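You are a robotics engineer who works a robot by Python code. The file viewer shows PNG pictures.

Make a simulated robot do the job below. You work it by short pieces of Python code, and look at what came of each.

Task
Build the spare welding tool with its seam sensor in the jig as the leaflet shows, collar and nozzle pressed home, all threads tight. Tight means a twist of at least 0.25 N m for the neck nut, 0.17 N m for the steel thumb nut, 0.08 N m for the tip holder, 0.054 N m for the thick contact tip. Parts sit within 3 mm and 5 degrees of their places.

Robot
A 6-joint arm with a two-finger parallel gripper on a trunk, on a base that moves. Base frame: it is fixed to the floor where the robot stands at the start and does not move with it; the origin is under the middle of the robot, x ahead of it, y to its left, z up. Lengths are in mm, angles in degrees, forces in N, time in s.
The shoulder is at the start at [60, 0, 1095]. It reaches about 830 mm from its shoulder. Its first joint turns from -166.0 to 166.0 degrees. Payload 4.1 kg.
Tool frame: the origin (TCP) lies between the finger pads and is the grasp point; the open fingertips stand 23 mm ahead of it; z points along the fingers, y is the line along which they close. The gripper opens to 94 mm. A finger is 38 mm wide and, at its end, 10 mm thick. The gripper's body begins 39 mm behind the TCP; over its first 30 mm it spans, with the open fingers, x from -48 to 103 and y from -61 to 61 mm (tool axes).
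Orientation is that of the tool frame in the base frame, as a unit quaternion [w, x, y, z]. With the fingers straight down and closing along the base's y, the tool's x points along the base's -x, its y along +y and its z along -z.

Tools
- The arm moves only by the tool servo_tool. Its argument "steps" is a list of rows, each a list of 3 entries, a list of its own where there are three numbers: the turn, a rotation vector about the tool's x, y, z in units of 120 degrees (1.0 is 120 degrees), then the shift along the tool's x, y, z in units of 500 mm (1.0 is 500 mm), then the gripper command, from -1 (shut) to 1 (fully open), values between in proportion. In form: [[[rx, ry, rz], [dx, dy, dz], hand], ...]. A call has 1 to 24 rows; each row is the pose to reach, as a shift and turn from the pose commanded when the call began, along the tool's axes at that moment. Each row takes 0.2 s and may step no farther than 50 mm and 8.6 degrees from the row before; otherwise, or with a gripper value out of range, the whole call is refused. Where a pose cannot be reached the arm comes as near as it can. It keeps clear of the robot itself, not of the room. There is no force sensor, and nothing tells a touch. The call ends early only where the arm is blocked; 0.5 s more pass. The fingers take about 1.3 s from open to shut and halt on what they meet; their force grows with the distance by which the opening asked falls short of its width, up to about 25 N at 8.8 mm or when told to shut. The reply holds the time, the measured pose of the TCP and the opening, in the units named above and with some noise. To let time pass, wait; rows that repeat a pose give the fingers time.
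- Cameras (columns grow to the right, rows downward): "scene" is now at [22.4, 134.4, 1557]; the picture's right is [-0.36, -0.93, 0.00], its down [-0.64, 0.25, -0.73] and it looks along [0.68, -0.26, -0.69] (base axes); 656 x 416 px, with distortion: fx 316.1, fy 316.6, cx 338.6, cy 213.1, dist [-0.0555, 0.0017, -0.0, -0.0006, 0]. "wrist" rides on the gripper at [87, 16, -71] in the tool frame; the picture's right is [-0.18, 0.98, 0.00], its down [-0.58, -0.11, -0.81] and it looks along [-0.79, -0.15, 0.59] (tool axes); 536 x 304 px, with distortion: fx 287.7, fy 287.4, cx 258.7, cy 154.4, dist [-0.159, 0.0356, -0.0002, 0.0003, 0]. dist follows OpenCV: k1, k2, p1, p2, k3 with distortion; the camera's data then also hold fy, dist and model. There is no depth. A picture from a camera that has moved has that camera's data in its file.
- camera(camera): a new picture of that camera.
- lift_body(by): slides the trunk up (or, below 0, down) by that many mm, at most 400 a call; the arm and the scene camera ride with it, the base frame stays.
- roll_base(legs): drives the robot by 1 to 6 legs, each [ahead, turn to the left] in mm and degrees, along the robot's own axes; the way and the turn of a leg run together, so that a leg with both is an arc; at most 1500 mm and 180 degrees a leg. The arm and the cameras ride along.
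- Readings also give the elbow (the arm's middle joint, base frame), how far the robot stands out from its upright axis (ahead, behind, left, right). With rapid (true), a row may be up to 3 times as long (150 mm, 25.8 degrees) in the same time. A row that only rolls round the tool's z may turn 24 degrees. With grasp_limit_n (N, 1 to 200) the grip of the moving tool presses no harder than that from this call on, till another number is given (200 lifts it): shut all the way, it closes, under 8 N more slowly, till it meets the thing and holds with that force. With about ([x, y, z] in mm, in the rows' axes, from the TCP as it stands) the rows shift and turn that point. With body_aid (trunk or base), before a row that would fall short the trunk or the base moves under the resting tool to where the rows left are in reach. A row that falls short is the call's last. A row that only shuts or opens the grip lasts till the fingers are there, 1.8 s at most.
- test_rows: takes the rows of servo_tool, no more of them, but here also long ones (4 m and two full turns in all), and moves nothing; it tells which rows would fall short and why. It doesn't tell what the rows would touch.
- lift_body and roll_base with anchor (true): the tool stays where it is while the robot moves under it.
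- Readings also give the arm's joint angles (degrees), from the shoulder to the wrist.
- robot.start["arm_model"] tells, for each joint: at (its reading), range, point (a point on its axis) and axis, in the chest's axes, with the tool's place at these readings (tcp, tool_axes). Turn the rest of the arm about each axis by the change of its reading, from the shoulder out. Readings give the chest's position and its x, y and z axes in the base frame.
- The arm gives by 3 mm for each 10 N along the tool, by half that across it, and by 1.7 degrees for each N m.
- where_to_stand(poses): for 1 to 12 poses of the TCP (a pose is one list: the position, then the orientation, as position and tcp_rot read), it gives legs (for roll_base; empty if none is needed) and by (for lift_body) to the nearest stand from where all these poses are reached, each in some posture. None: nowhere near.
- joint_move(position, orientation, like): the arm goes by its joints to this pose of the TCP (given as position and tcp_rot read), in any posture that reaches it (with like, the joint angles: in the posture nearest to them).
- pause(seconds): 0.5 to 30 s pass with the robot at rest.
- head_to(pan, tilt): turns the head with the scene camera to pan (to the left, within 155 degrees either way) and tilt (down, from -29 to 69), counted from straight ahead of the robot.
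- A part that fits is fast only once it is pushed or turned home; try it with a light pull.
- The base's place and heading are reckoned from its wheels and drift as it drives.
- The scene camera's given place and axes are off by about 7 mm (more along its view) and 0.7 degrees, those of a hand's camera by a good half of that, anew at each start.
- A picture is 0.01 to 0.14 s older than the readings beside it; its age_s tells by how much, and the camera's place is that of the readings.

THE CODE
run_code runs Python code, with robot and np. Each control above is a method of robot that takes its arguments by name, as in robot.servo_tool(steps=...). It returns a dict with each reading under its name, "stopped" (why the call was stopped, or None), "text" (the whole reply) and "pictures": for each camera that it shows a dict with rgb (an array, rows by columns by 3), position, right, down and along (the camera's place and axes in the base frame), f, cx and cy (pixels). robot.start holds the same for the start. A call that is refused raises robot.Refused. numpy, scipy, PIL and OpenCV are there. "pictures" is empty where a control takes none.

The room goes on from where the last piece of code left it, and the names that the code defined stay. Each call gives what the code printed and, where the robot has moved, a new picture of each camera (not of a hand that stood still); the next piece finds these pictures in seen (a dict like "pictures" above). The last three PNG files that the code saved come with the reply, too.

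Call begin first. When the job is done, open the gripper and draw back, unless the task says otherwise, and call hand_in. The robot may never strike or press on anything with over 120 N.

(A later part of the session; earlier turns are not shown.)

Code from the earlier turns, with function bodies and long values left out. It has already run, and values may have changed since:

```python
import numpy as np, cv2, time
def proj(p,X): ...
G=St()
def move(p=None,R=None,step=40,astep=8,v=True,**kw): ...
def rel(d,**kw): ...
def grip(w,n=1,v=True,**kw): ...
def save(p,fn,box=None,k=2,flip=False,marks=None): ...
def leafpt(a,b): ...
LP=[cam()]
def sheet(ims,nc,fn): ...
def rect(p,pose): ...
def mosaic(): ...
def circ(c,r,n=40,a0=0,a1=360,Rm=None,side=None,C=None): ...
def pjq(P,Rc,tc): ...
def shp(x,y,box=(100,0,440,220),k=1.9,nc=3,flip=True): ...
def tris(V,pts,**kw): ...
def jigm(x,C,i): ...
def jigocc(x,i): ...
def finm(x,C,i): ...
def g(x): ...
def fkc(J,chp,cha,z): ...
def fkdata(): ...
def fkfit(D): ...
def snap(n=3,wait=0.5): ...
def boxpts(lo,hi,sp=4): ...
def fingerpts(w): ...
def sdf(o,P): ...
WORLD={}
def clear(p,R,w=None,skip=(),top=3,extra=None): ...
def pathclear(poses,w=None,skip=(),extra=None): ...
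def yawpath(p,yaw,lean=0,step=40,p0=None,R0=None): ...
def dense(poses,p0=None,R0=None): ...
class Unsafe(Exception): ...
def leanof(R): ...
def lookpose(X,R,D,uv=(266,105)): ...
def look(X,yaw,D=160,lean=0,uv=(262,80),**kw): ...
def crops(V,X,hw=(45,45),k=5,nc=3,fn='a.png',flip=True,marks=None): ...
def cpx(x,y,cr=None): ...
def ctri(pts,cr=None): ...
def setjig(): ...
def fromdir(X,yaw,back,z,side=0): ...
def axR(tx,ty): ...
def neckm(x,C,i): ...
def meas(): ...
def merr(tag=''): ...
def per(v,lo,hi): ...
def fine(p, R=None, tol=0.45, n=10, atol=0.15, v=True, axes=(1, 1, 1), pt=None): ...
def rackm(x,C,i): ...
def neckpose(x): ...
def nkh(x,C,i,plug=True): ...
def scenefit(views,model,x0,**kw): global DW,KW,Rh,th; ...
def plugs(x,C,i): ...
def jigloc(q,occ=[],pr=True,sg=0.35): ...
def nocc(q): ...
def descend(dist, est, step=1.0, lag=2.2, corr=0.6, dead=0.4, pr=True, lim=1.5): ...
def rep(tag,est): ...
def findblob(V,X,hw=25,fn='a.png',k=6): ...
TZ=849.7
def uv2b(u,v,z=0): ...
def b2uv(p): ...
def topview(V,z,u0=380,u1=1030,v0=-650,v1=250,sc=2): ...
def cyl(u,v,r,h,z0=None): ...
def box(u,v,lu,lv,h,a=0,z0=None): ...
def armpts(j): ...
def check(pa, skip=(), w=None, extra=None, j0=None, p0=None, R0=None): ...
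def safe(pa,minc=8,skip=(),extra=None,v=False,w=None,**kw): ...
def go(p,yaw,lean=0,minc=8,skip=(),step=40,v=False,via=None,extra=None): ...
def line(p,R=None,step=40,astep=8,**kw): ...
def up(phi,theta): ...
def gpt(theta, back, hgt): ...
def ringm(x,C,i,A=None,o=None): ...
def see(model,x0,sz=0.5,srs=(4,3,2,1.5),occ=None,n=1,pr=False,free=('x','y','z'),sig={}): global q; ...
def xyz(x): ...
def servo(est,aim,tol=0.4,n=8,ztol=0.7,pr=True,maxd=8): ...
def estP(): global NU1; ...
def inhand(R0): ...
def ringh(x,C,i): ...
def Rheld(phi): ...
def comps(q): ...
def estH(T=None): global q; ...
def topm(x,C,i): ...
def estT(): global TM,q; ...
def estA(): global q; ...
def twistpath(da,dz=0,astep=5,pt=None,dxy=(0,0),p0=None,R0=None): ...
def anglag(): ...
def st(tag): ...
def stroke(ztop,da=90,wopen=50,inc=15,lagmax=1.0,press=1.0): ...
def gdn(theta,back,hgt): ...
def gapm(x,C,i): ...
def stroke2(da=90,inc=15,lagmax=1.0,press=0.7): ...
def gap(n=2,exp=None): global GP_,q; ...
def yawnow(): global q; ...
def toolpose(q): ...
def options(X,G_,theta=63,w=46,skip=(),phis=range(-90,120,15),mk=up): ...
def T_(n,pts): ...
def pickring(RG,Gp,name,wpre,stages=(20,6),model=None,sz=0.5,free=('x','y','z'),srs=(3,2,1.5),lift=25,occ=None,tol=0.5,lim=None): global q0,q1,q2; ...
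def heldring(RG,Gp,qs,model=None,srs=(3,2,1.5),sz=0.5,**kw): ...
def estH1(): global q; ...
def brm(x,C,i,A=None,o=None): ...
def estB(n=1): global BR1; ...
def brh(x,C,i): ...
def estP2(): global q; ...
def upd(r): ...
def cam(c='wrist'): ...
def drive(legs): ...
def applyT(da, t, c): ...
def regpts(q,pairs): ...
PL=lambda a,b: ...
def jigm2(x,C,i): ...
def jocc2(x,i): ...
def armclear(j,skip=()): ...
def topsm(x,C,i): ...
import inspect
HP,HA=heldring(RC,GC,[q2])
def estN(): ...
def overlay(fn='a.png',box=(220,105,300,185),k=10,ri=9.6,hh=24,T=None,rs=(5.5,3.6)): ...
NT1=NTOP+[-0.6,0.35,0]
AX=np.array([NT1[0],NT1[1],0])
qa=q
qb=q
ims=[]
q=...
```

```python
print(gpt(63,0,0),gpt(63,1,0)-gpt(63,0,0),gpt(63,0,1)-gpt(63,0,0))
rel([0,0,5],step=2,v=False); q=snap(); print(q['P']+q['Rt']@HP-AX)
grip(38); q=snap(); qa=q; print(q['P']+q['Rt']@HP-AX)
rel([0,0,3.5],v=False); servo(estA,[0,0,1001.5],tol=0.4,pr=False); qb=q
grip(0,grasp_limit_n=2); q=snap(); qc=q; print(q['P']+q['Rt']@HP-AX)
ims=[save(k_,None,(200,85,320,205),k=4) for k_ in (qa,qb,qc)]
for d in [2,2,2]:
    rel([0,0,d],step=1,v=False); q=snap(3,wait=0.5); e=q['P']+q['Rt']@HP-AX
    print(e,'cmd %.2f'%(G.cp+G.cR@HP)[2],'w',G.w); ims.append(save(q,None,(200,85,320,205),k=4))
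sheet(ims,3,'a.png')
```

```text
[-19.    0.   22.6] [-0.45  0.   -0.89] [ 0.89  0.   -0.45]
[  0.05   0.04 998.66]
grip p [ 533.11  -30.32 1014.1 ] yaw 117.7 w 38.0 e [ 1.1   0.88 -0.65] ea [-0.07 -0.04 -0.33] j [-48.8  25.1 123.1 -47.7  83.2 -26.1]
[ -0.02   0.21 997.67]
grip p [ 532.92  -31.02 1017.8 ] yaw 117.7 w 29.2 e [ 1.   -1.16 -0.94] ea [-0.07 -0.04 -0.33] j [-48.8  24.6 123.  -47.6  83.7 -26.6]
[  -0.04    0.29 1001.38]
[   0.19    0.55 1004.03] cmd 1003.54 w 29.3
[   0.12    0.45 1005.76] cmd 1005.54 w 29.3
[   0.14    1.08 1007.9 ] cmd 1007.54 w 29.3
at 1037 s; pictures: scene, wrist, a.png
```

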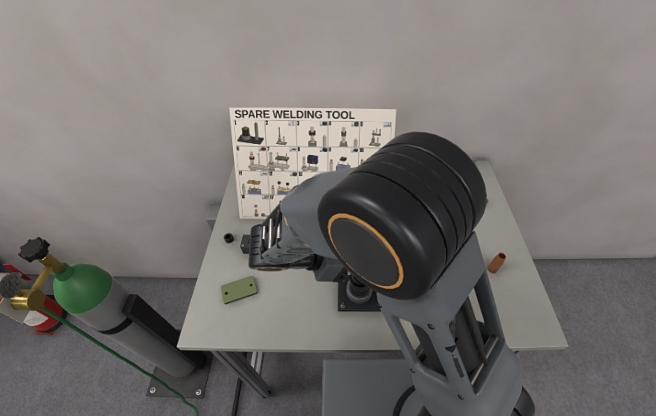

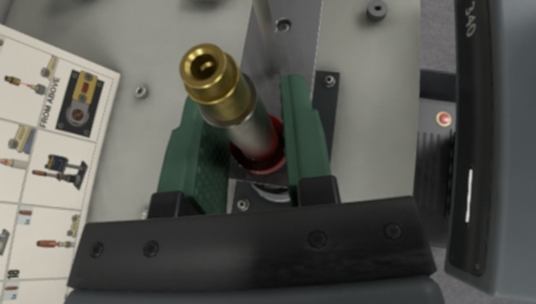

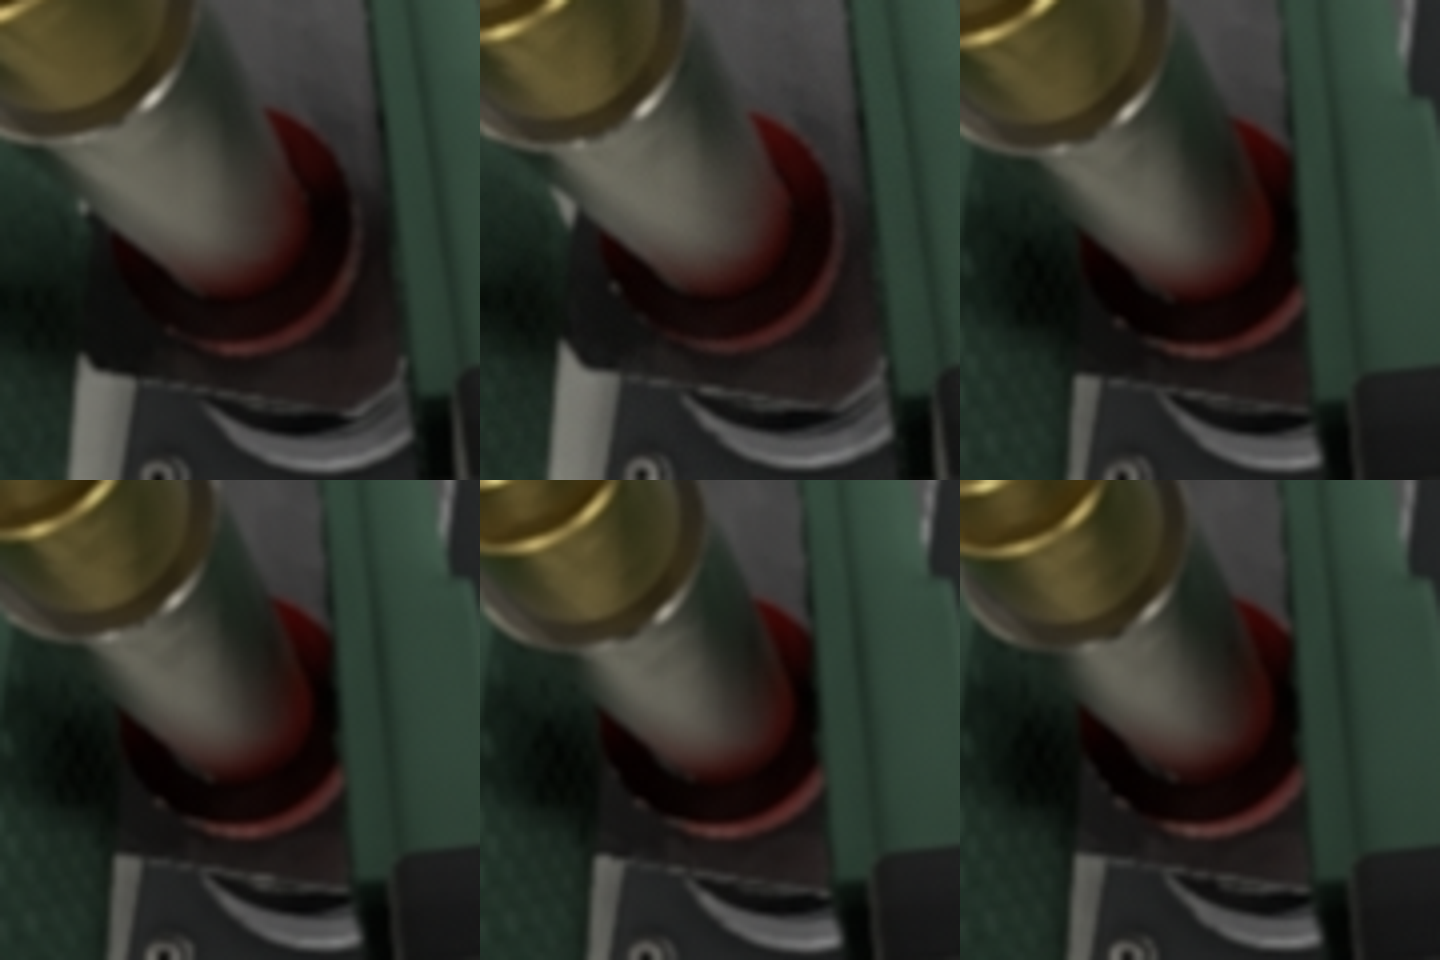

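```python
rel([0,0,-6],step=2,v=False); grip(38,grasp_limit_n=200)
CP=gpt(63,0.5,0)
def estC():
    global q
    q=snap(2,wait=0.3); return q['P']+q['Rt']@CP-AX
e=estC(); print(e)
rel([0,0,1004-e[2]],step=5,v=False); servo(estC,[0,0,1004],tol=0.35)
grip(20.0); print(estC()); qa=q
sheet([save(q,None,(140,10,360,230),k=4)],1,'a.png')
```

```text
grip p [ 533.11  -29.52 1019.  ] yaw 117.7 w 38.0 e [1.2  0.34 0.26] ea [ 0.1   0.04 -0.26] j [-48.8  24.3 123.  -47.5  83.6 -26.7]
Traceback (most recent call last):
  File "code117", line 6, in <module>
    e=estC(); print(e)
  File "code117", line 5, in estC
    q=snap(2,wait=0.3); return q['P']+q['Rt']@CP-AX
  File "code26", line 8, in snap
    def snap(n=3,wait=0.5): return setpose(_snap(n,wait))
                                           ~~~~~^^^^^^^^
  File "code20", line 6, in snap
    if wait: upd(robot.pause(seconds=wait))
                 ~~~~~~~~~~~^^^^^^^^^^^^^^
Refused: 0.3 is not a number from 0.5 to 30
at 1039 s; pictures: scene, wrist
```

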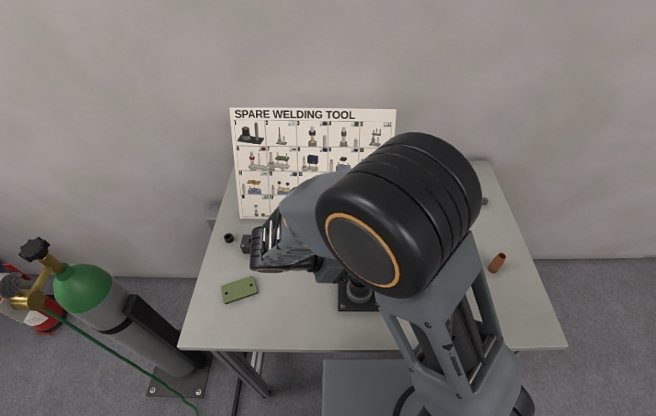

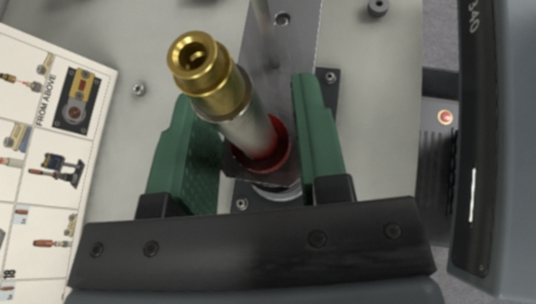

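```python
def estC():
    global q
    q=snap(2,wait=0.5); return q['P']+q['Rt']@CP-AX
e=estC(); print(e)
rel([-e[0],-e[1],1005-e[2]],step=5,v=False); servo(estC,[0,0,1005],tol=0.35)
grip(20.0); print(estC()); qa=q
sheet([save(q,None,(140,10,360,230),k=4)],1,'a.png')
```

```text
[  1.6   -1.69 992.53]
  servo [-0.44 -0.74 -1.28]
  servo [-0.07  0.96  0.25]
  servo [ 0.1  -1.57  0.58]
  servo [-0.24  0.61  0.51]
  servo [-0.24  0.59  0.53]
  servo [-0.06 -0.55 -0.22]
  servo [-1.3  -0.68 -0.4 ]
  servo [ 0.78  1.07 -0.71]
  servo [-0.39 -0.03  0.27]
grip p [ 530.6   -27.43 1031.7 ] yaw 117.8 w 20.0 e [-0.57  0.47  0.16] ea [ 0.18 -0.01 -0.21] j [-49.2  22.5 122.7 -47.1  85.2 -28.1]
[  -0.23    0.38 1005.39]
at 1050 s; pictures: scene, wrist, a.png
```

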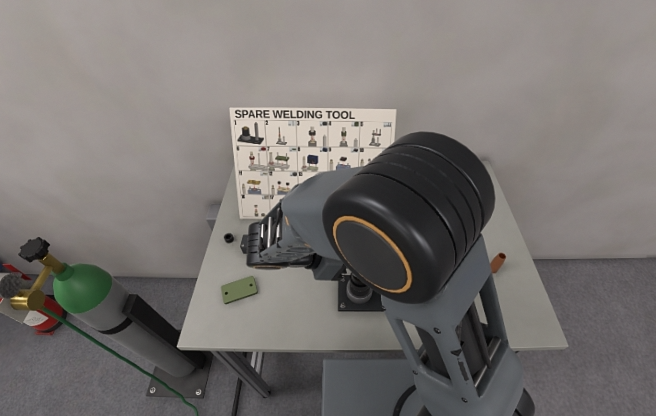

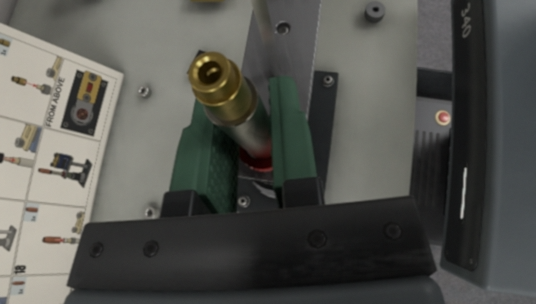

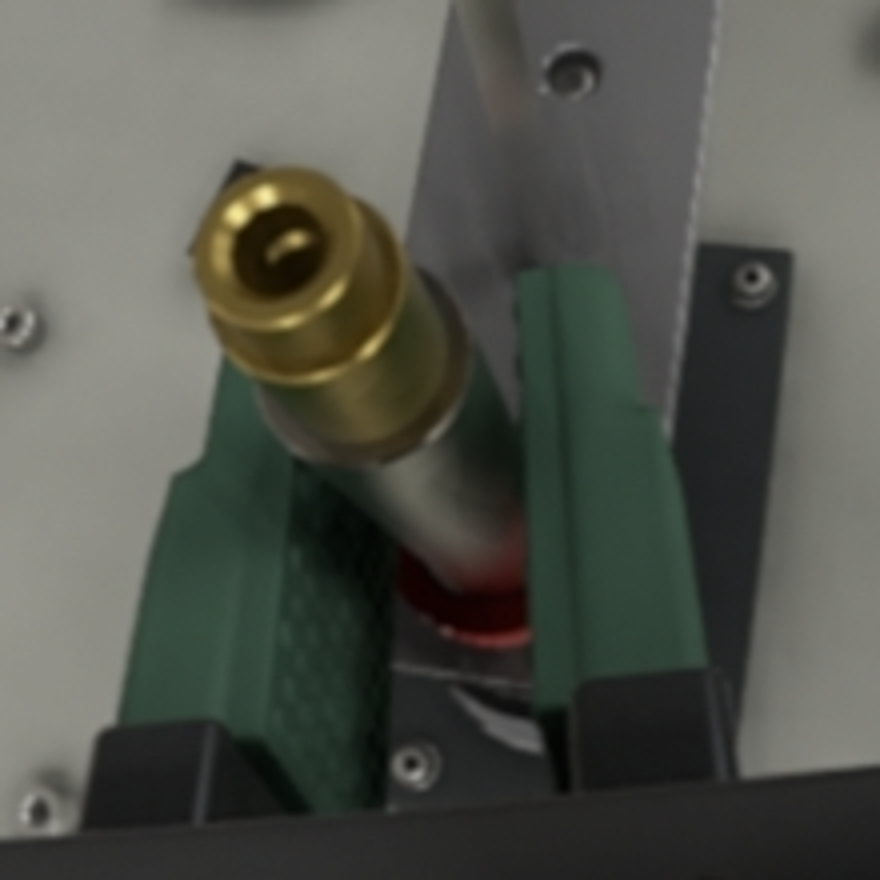

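```python
fw=G.cR[:,2].copy(); fw[2]=0; fw/=np.linalg.norm(fw)
off=estC()[2]-(G.cp+G.cR@CP)[2]; ims=[]; lagp=0
for k in range(22):
    d=np.array([0,0,-1.])+(fw*0.3 if lagp>1.5 else 0)
    rel(d,v=False); e=estC(); lagp=e[2]-(G.cp+G.cR@CP)[2]-off
    print(e,'lag %.1f'%lagp,'w',G.w,anglag()); ims.append(save(q,None,(200,85,320,205),k=4))
    if lagp>10 or e[2]<991: break
sheet(ims[-12::2],3,'a.png')
```

```text
[  -0.23    0.38 1005.41] lag 1.0 w 20.0 [ 0.16 -0.03 -0.14]
[  -0.24    0.25 1004.14] lag 0.7 w 20.0 [ 0.04  0.02 -0.16]
[   0.47    0.21 1002.62] lag 0.2 w 20.0 [ 0.08 -0.01 -0.17]
[   1.04    0.31 1001.29] lag -0.1 w 20.2 [ 0.11 -0.01 -0.18]
[   0.33   -0.01 1000.44] lag 0.0 w 20.2 [ 0.06  0.   -0.17]
[ -0.03   0.72 999.42] lag 0.0 w 20.2 [ 0.1   0.03 -0.17]
[  0.75   0.69 999.01] lag 0.6 w 20.2 [-0.03 -0.1  -0.18]
[  1.26   1.17 998.85] lag 1.4 w 19.8 [-0.08 -0.12 -0.22]
[  0.91   1.32 998.81] lag 2.4 w 20.0 [-0.16 -0.24 -0.14]
[  0.9    0.89 998.74] lag 3.3 w 20.0 [-0.23 -0.33 -0.15]
[  0.83   0.42 998.88] lag 4.5 w 20.0 [-0.3  -0.38 -0.21]
[  0.84   0.42 998.88] lag 5.5 w 20.0 [-0.3  -0.38 -0.21]
[  1.49  -0.14 998.44] lag 6.0 w 20.0 [-0.44 -0.54 -0.23]
[  1.93  -0.57 998.4 ] lag 7.0 w 20.0 [-0.51 -0.57 -0.26]
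[  1.78  -0.88 998.61] lag 8.2 w 19.9 [-0.54 -0.72 -0.16]
[  1.14  -0.99 998.48] lag 9.1 w 20.0 [-0.65 -0.69 -0.19]
[  1.06  -0.71 998.55] lag 10.1 w 19.9 [-0.71 -0.87 -0.21]
at 1067 s; pictures: scene, wrist, a.png
```

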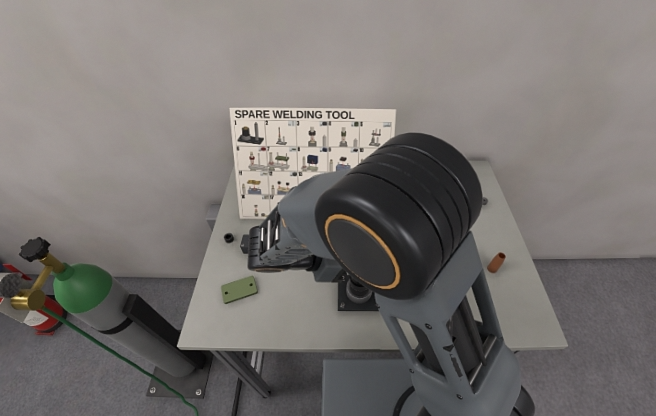

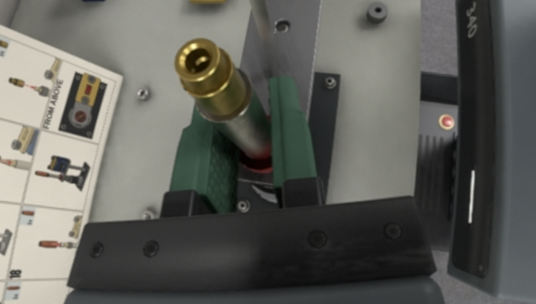

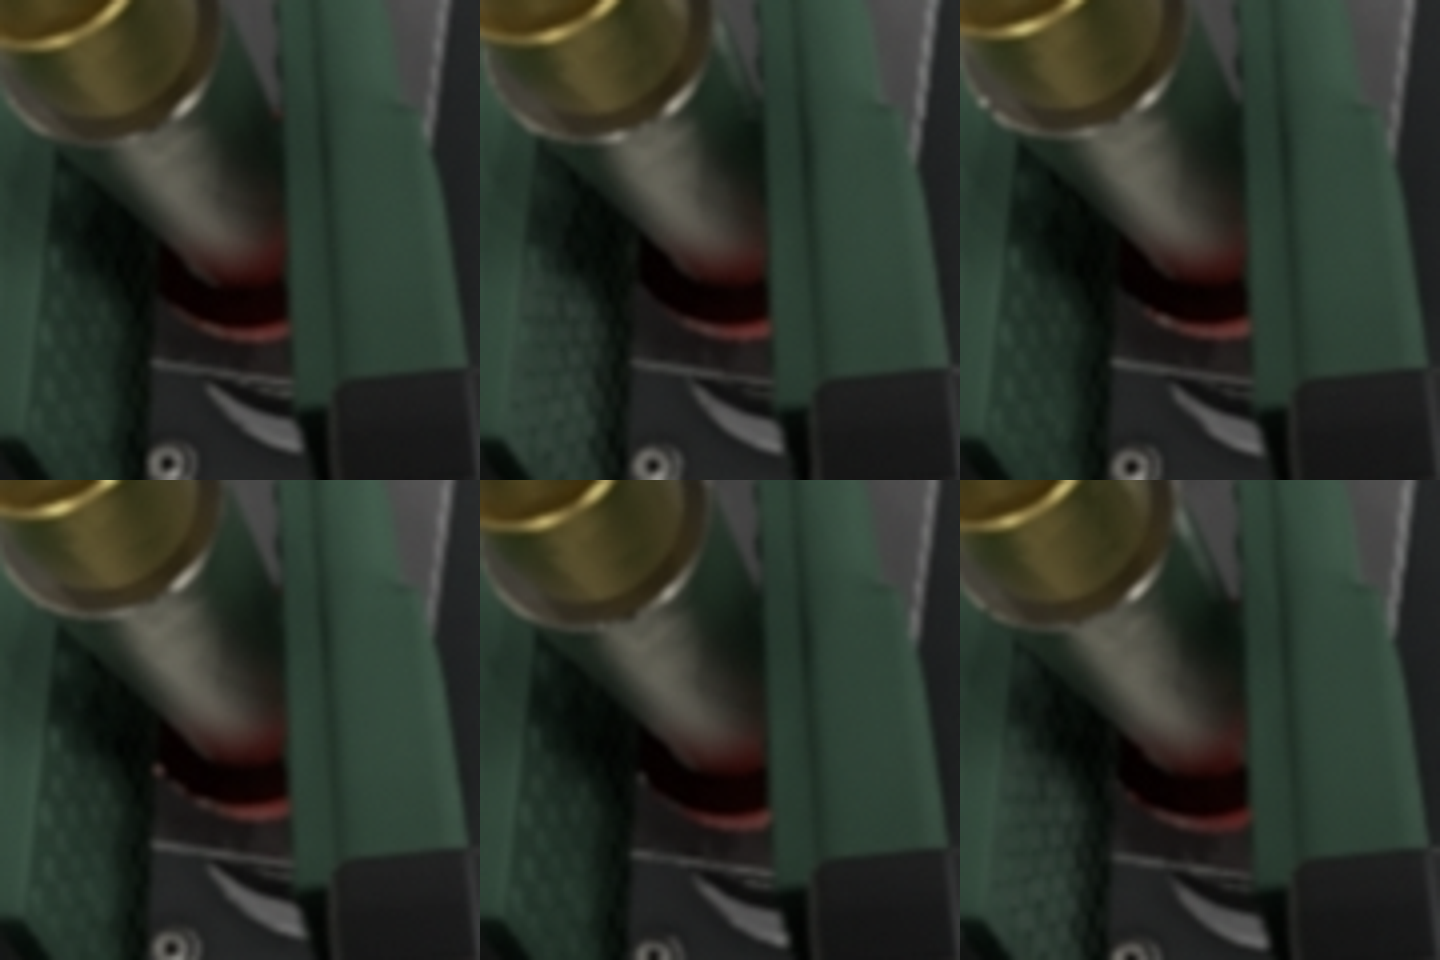

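```python
rel(np.array([0,0,9.])-fw*2.4,step=2,v=False); rel([0,0,4],v=False); print(estC())
grip(70,v=False)
PRESS_p,PRESS_R=G.cp.copy(),G.cR.copy()
WORLD['red']=cyl(*b2uv(AX)[:2],14.5,999-TZ)
line(G.cp-fw*60+[0,0,0],minc=3)
Rv=up(-62,88); pv=np.array([AX[0],AX[1],1003])-fw*62
line(pv,Rv,minc=5)
q=snap(); qv1=q; print(G.j)
pp=proj(q,np.array([[AX[0],AX[1],993]]))[0]; print(pp)
bx=(int(pp[0])-70,int(pp[1])-50,int(pp[0])+70,int(pp[1])+50)
sheet([save(q,None,bx,k=7),save(q,None,bx,k=7,marks=proj(q,np.r_[circ(AX+[0,0,999],14.5,40)[0],circ(AX+[0,0,987],14.5,40)[0]]))],2,'a.png')
```

```text
[   0.01   -0.25 1000.95]
[-57.1  43.3   0.  111.  -49.6 105.2 -19.2]
[256.76  71.95]
at 1073 s; pictures: scene, wrist, a.png
```

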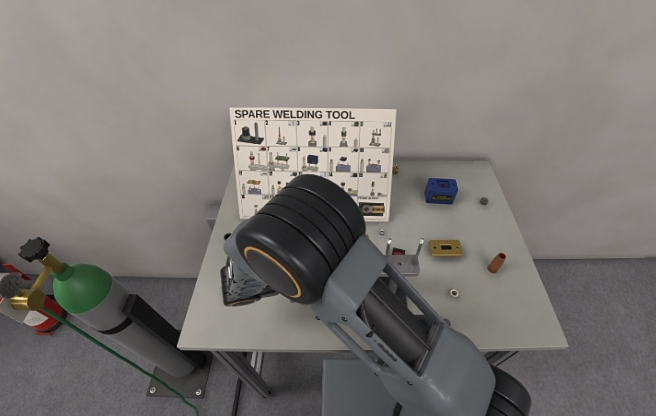

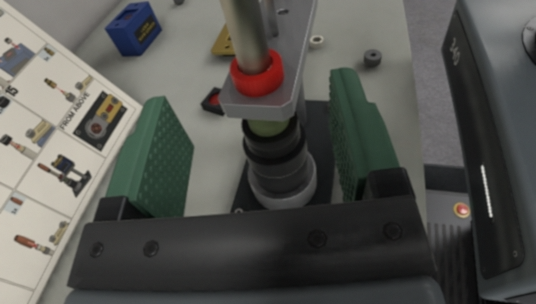

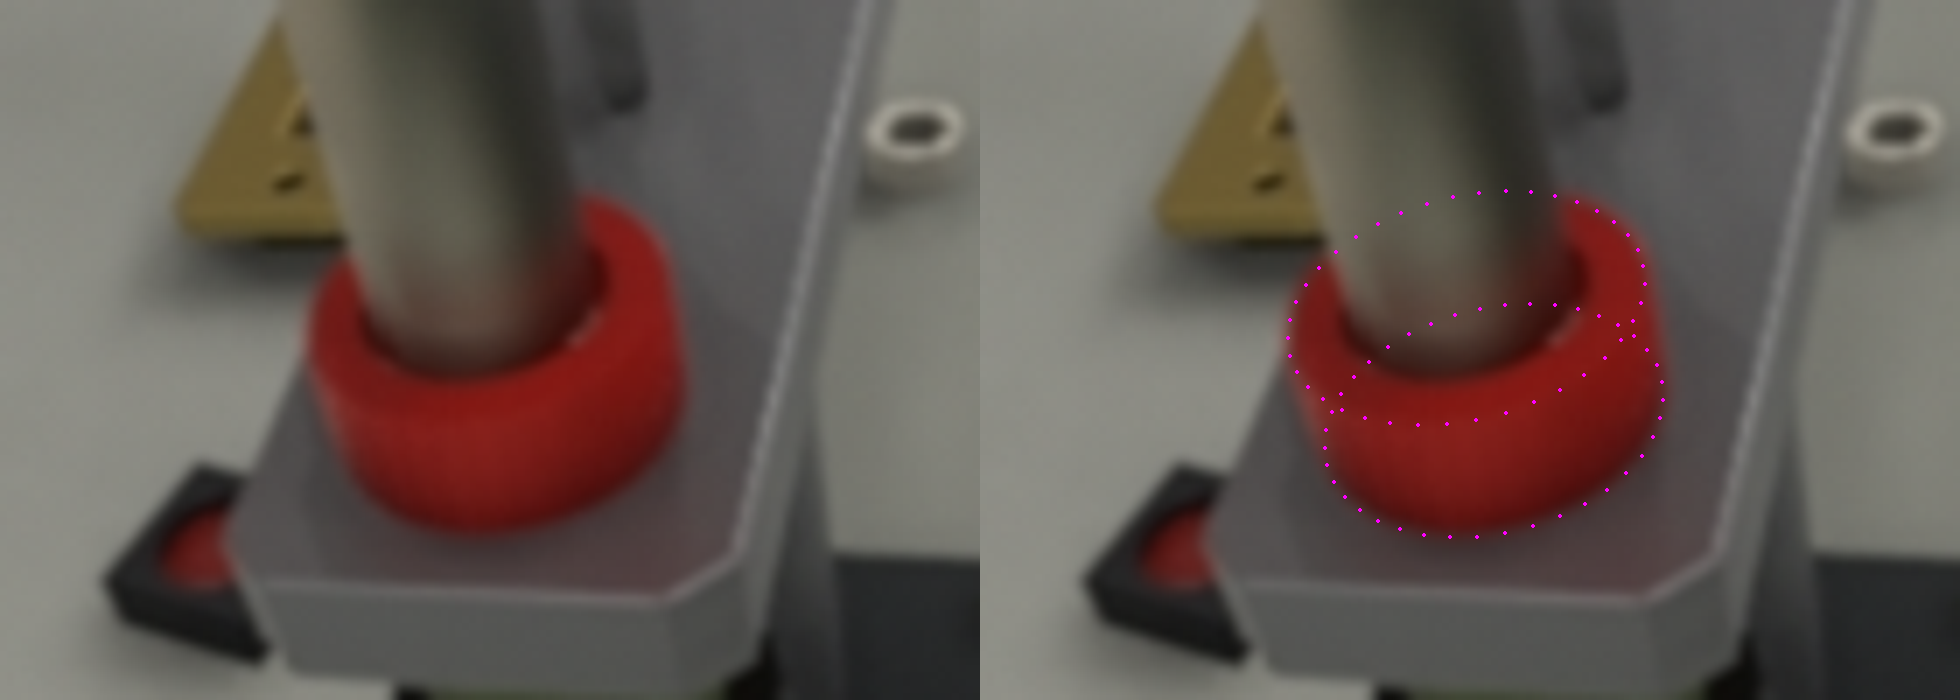

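```python
import os
print(os.getcwd(),sorted(os.listdir('.')))
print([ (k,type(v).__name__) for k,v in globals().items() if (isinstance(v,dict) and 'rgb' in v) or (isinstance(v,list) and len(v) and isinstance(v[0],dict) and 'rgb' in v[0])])
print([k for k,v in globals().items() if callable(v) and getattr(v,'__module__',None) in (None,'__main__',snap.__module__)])
```

```text
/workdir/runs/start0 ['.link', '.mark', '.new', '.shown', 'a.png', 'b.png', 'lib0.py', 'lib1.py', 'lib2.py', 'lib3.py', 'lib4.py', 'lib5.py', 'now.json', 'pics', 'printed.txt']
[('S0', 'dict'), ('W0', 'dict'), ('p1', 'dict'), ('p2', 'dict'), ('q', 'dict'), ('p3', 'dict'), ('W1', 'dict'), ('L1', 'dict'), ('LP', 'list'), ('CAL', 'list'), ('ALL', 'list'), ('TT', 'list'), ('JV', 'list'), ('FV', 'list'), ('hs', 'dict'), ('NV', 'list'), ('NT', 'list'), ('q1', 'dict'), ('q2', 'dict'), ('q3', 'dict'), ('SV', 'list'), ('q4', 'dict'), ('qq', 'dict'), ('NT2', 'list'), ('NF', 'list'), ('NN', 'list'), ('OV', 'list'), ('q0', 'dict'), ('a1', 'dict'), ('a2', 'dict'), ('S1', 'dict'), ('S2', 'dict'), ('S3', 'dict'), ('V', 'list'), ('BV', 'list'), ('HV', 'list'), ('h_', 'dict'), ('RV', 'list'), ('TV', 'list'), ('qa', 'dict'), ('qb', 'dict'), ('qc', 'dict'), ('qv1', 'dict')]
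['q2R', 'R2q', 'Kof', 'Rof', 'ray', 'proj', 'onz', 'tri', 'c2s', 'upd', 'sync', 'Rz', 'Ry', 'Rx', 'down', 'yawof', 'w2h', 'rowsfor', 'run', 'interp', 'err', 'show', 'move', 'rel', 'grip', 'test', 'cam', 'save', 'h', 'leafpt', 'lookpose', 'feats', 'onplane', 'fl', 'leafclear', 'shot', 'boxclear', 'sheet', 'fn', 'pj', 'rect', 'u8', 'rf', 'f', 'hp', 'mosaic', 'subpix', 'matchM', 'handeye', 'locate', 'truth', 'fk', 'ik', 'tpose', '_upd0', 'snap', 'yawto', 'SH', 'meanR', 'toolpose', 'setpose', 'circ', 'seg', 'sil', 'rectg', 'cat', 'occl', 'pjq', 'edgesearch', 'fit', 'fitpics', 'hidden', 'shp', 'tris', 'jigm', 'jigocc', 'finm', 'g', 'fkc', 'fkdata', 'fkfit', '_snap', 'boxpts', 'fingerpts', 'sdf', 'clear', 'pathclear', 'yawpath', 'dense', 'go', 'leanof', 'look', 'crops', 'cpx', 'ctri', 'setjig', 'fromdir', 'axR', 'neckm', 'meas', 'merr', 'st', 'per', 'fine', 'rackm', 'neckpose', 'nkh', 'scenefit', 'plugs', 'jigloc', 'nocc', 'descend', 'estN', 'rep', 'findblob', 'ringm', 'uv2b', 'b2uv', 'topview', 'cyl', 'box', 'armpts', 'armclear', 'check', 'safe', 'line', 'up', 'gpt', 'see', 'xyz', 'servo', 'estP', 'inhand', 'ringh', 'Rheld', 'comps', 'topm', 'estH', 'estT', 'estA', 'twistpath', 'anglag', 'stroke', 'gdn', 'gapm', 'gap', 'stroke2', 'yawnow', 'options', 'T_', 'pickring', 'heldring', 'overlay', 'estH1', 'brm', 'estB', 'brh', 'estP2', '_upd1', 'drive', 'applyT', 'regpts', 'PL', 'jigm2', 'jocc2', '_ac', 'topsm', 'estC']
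at 1073 s; pictures: none, as the robot has not moved
```

```python
print(len(LP)); 
sheet([save(p,None,None,k=1) if False else save(p,None,(0,0,536,304),k=1) for p in LP],3,'a.png')
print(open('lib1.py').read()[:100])
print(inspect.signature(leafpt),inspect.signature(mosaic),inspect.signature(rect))
```

```text
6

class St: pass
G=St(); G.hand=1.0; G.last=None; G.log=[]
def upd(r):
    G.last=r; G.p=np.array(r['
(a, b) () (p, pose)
at 1073 s; pictures: a.png
```

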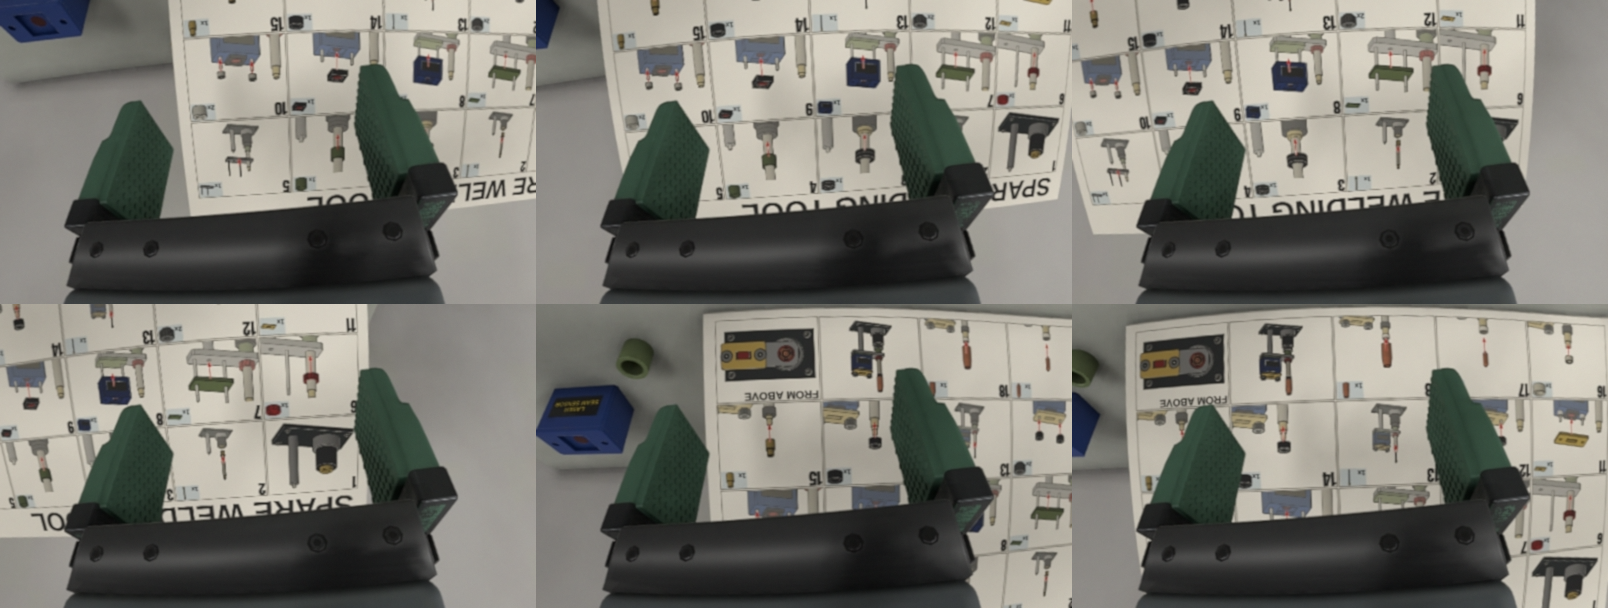

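```python
from PIL import Image
def crop_rot(p,b,k): return Image.fromarray(p['rgb'][b[1]:b[3],b[0]:b[2]]).rotate(180).resize(((b[2]-b[0])*k,(b[3]-b[1])*k),Image.LANCZOS)
a=crop_rot(LP[3],(80,20,365,125),6); b=crop_rot(LP[5],(150,5,340,100),6)
im=Image.new('RGB',(a.width,a.height+b.height)); im.paste(a,(0,0)); im.paste(b,(0,a.height)); im.save('a.png')
```

```text
at 1073 s; pictures: a.png
```

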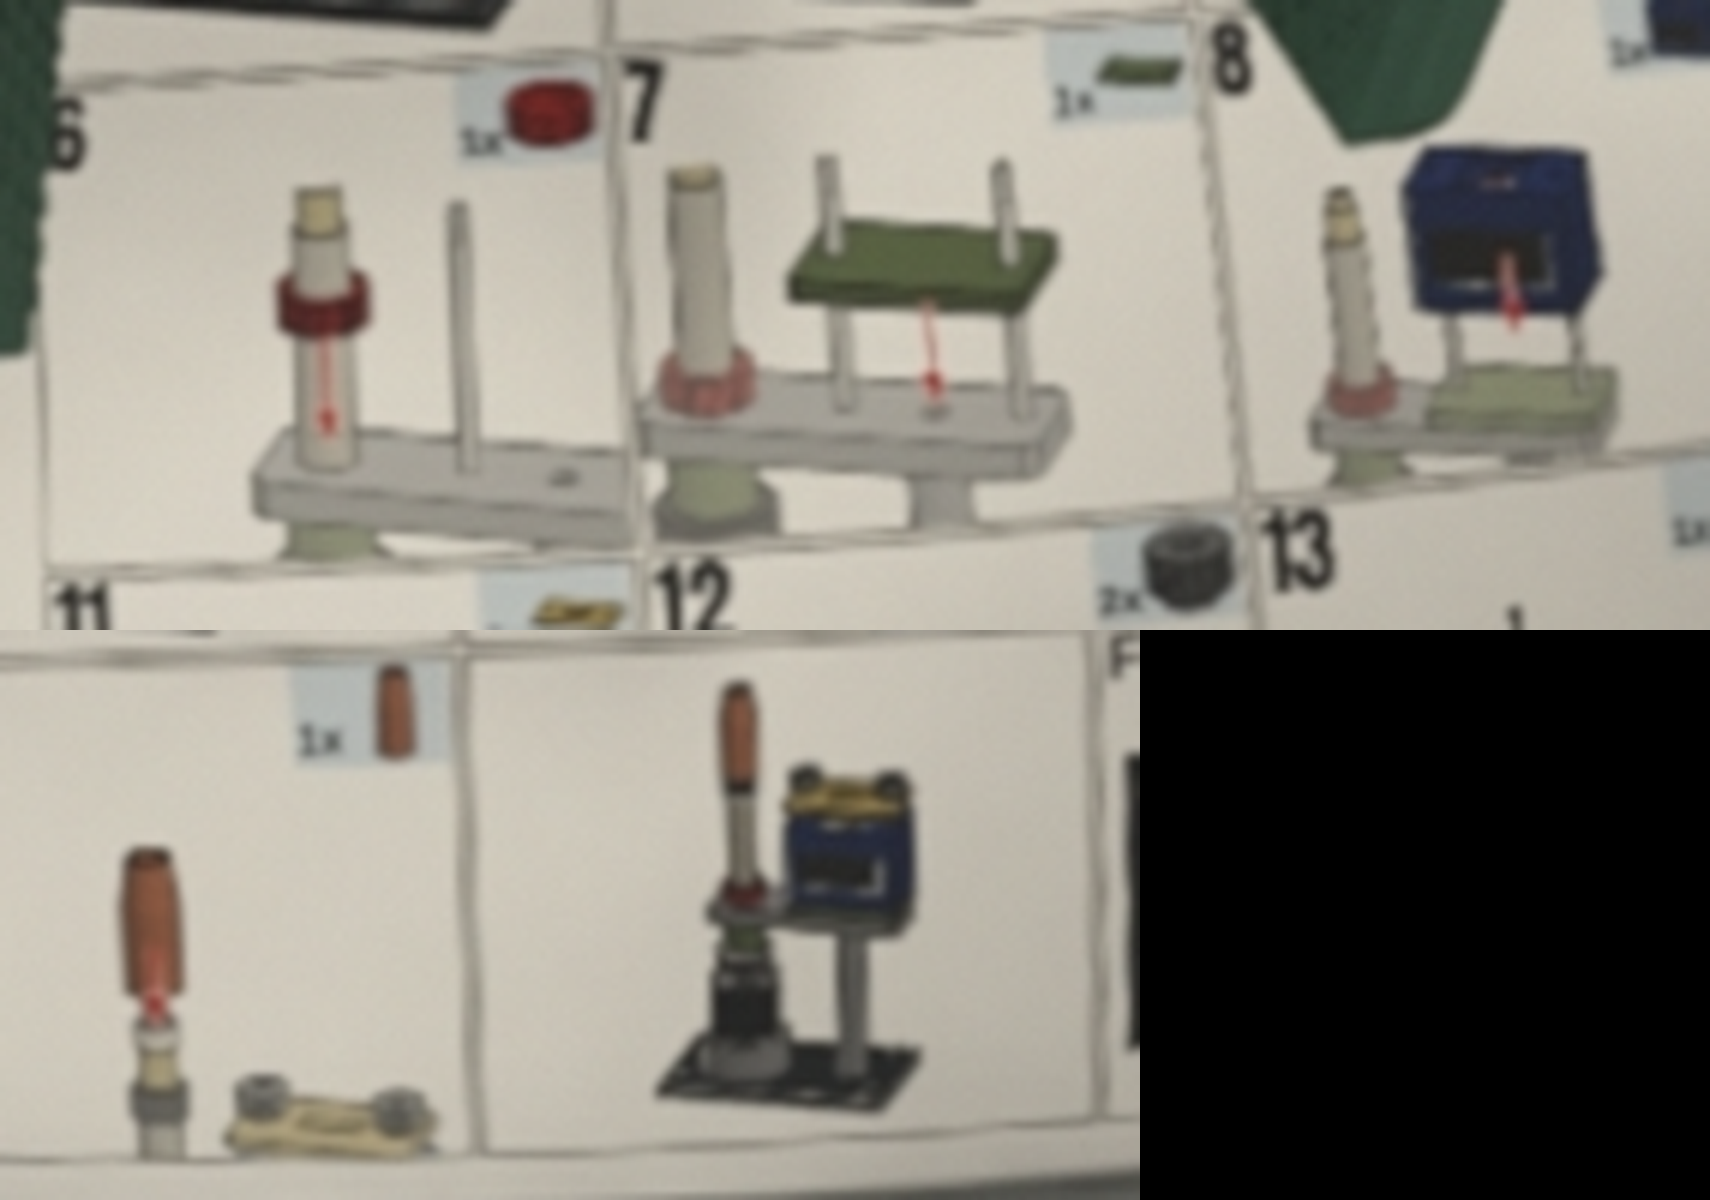

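```python
VIEW_p,VIEW_R=G.cp.copy(),G.cR.copy()
def toview():
    line(G.cp-fw*60,minc=0.5,skip=('red',)); line(VIEW_p,VIEW_R,minc=5)
def tocollar(zc):
    p=np.array([AX[0],AX[1],zc])-PRESS_R@gpt(63,2.5,0)
    line(p-fw*60+[0,0,4],PRESS_R,minc=5); line(p+[0,0,4],step=15,minc=2,skip=('red',))
    servo(estG,[0,0,zc],tol=0.5,pr=False,maxd=10)
def estG():
    global q
    q=snap(2,wait=0.5); return q['P']+q['Rt']@gpt(63,2.5,0)-AX
tocollar(991.5)
grip(34,v=False); grip(0,grasp_limit_n=1); print(estG()); ims=[save(q,None,(200,85,320,205),k=4)]; QP=[q]
for d in [1,1,1,1,2]:
    rel([0,0,d],step=1,v=False); e=estG(); QP.append(q)
    print(e,'cmd %.2f'%(G.cp+G.cR@gpt(63,2.5,0))[2],'w',G.w); ims.append(save(q,None,(200,85,320,205),k=4))
sheet(ims,3,'a.png')
```

```text
grip p [ 532.71  -29.72 1019.5 ] yaw 117.9 w 28.6 e [0.85 0.75 0.08] ea [-0.   -0.01 -0.14] j [-48.9  24.4 123.  -47.4  83.6 -26.7]
[ -0.04   0.38 991.78]
[ -0.13   0.29 992.21] cmd 993.22 w 28.9
[ -0.35   0.02 994.96] cmd 994.22 w 28.9
[  0.27  -0.64 995.73] cmd 995.22 w 28.9
[  0.12  -0.64 997.01] cmd 996.22 w 28.9
[ -0.4   -0.3  999.12] cmd 998.22 w 28.8
at 1087 s; pictures: scene, wrist, a.png
```

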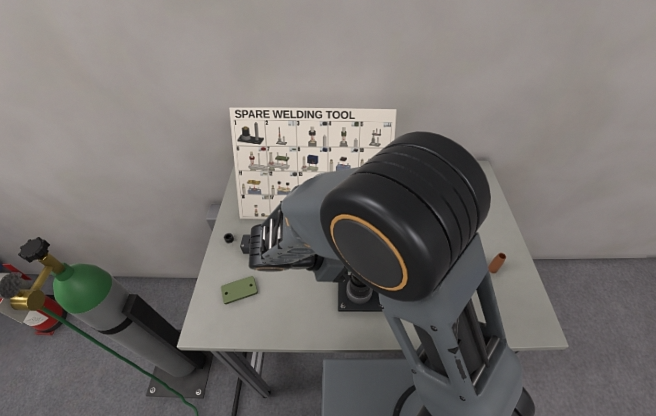

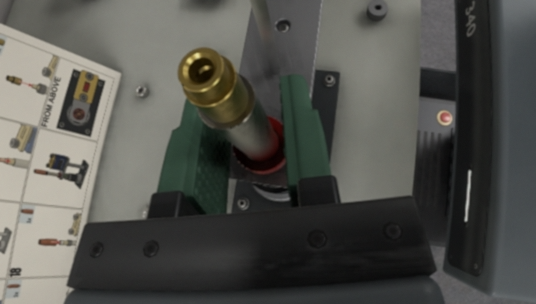

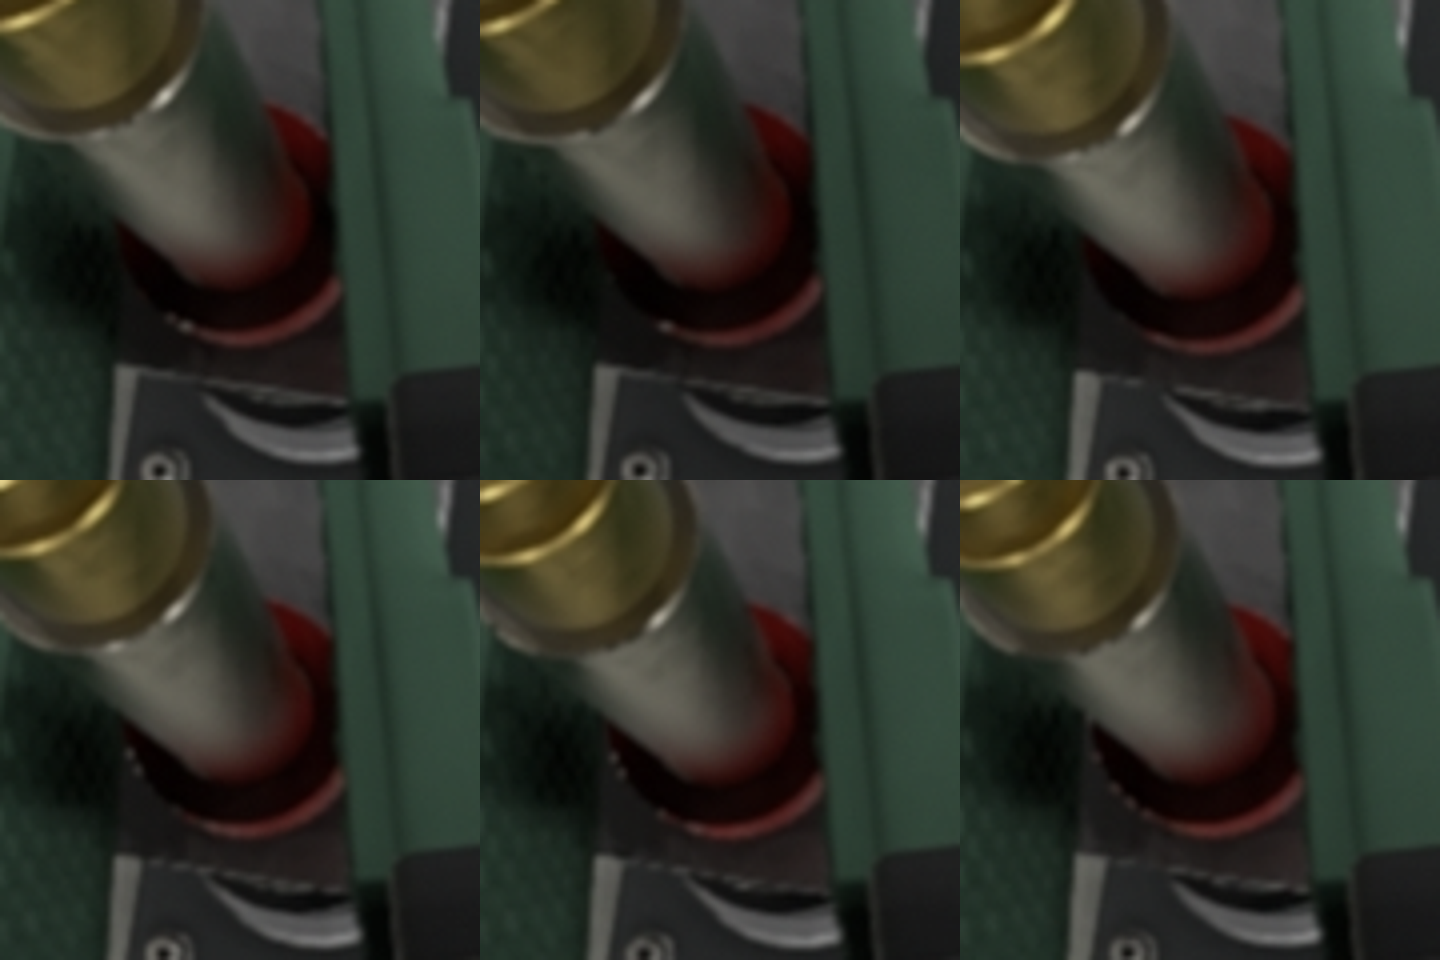

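```python
grip(34,v=False); rel([0,0,-6],step=3,v=False); servo(estG,[0,0,991.5],tol=0.5,pr=False)
grip(0,grasp_limit_n=2); print(estG()); ims=[save(q,None,(200,85,320,205),k=4)]; QP=[q]
for d in [1,1,1,1,2]:
    rel([0,0,d],step=1,v=False); e=estG(); QP.append(q)
    print(e,'cmd %.2f'%(G.cp+G.cR@gpt(63,2.5,0))[2],'w',G.w); ims.append(save(q,None,(200,85,320,205),k=4))
sheet(ims,3,'a.png')
```

```text
grip p [ 531.91  -29.72 1017.4 ] yaw 117.9 w 28.6 e [-0.58  1.01 -1.02] ea [ 0.08 -0.06 -0.09] j [-48.9  24.5 123.  -47.5  83.6 -26.6]
[ -0.11   0.05 991.55]
[ -0.18   0.01 991.97] cmd 992.22 w 29.5
[  0.49  -0.32 992.8 ] cmd 993.22 w 29.0
[  0.66  -0.1  993.26] cmd 994.22 w 28.8
[  0.74  -1.22 994.53] cmd 995.22 w 28.8
[  0.94  -1.47 997.03] cmd 997.22 w 28.7
at 1101 s; pictures: scene, wrist, a.png
```

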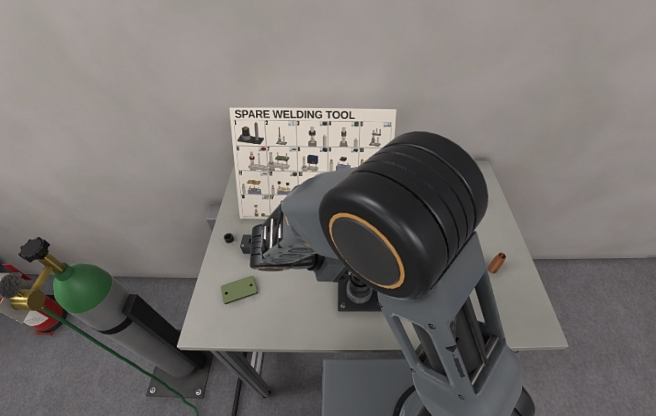

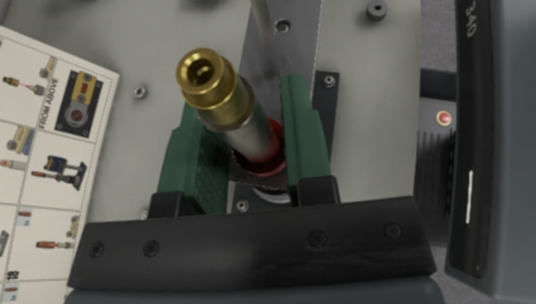

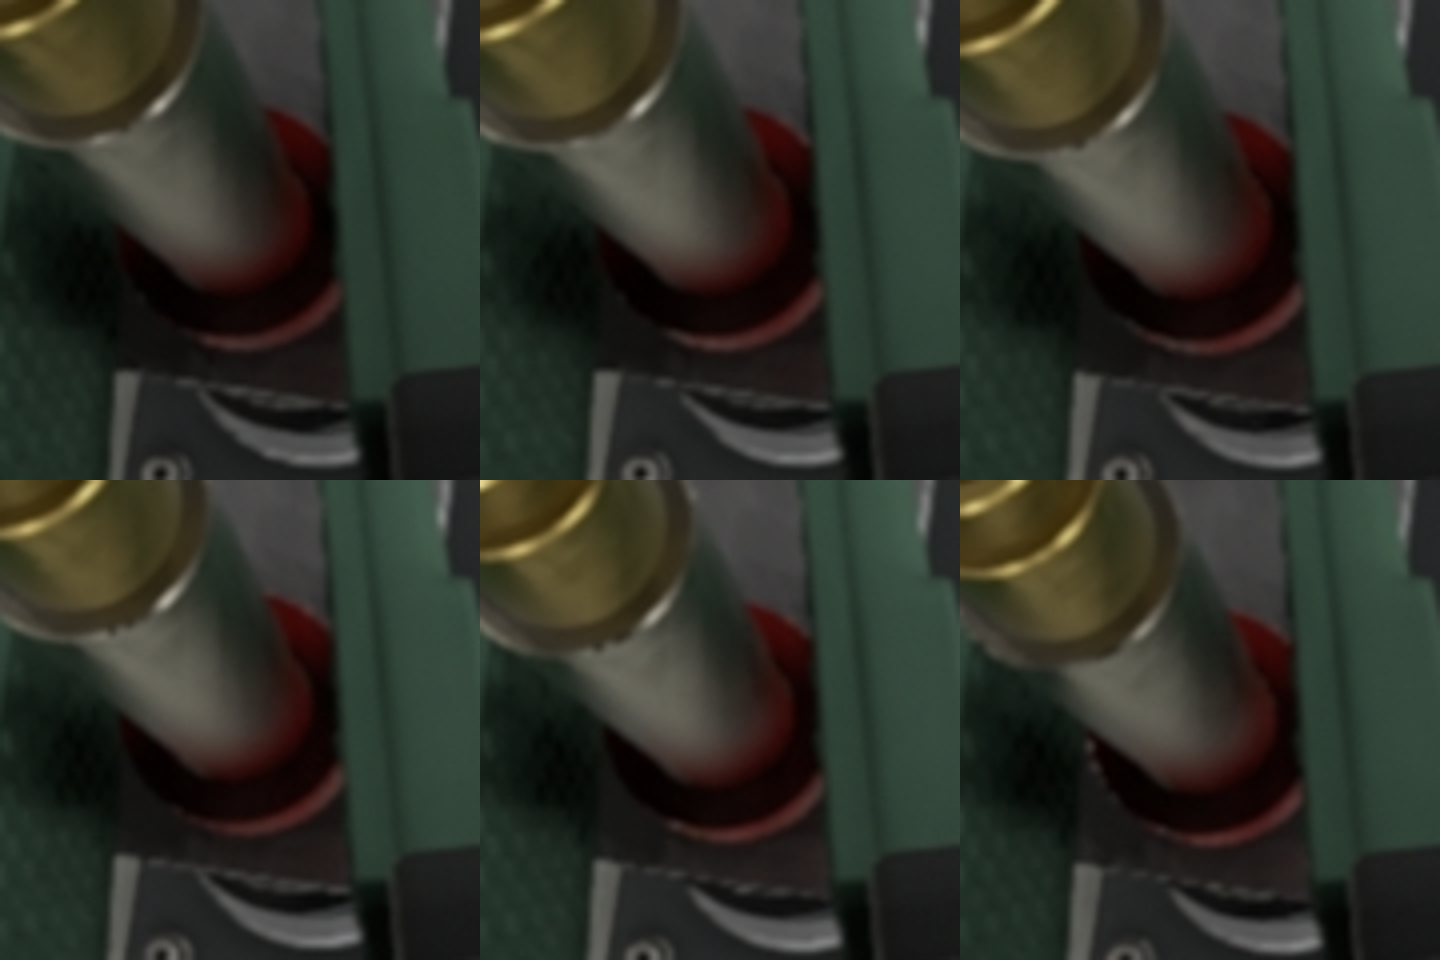

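```python
grip(34,v=False,grasp_limit_n=200)
e=estC(); rel([-e[0],-e[1],1004-e[2]],step=5,v=False); servo(estC,[0,0,1004],tol=0.6,pr=False)
grip(20.0,v=False)
def rimpress(est,pt,maxlag=9,zmin=-1e9,n=22,comp=0.3,pr=True):
    f_=G.cR[:,2].copy(); f_[2]=0; f_=f_/np.linalg.norm(f_) if np.linalg.norm(f_)>0.1 else f_*0
    off=est()[2]-(G.cp+G.cR@pt)[2]; lagp=0; c0=G.cp.copy()
    for k in range(n):
        rel(np.array([0,0,-1.])+(f_*comp if lagp>1.5 else 0),v=False); e=est(); lagp=e[2]-(G.cp+G.cR@pt)[2]-off
        if pr: print(e,'lag %.1f'%lagp,'w',G.w)
        if lagp>maxlag or e[2]<zmin: break
    move(c0,step=2,v=False)
rimpress(estC,CP,maxlag=9,zmin=994)
grip(70,v=False); toview(); q=snap(); qv2=q
sheet([save(qv1,None,bx,k=7),save(q,None,bx,k=7)],2,'a.png')
```

```text
[   0.22    0.38 1001.73] lag -1.1 w 19.9
[   0.74   -0.14 1000.13] lag -1.7 w 19.9
[  -0.09   -0.09 1000.56] lag -0.2 w 19.9
[ -0.12  -0.28 999.31] lag -0.5 w 19.9
[ -0.12  -0.28 999.31] lag 0.5 w 19.9
[ -0.32   1.47 999.19] lag 1.4 w 19.9
[ -0.61   0.78 999.06] lag 2.3 w 19.9
[  0.28   0.32 998.93] lag 3.1 w 19.9
[  0.21  -0.44 999.06] lag 4.3 w 19.9
[  0.24  -0.35 999.02] lag 5.2 w 19.9
[ -0.04   0.32 998.69] lag 5.9 w 19.9
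[  0.27   0.25 998.79] lag 7.0 w 19.9
[  0.59  -0.28 998.74] lag 7.9 w 19.9
[  0.75  -0.49 998.67] lag 8.9 w 19.9
[  0.77  -0.49 998.67] lag 9.9 w 19.9
at 1125 s; pictures: scene, wrist, a.png
```

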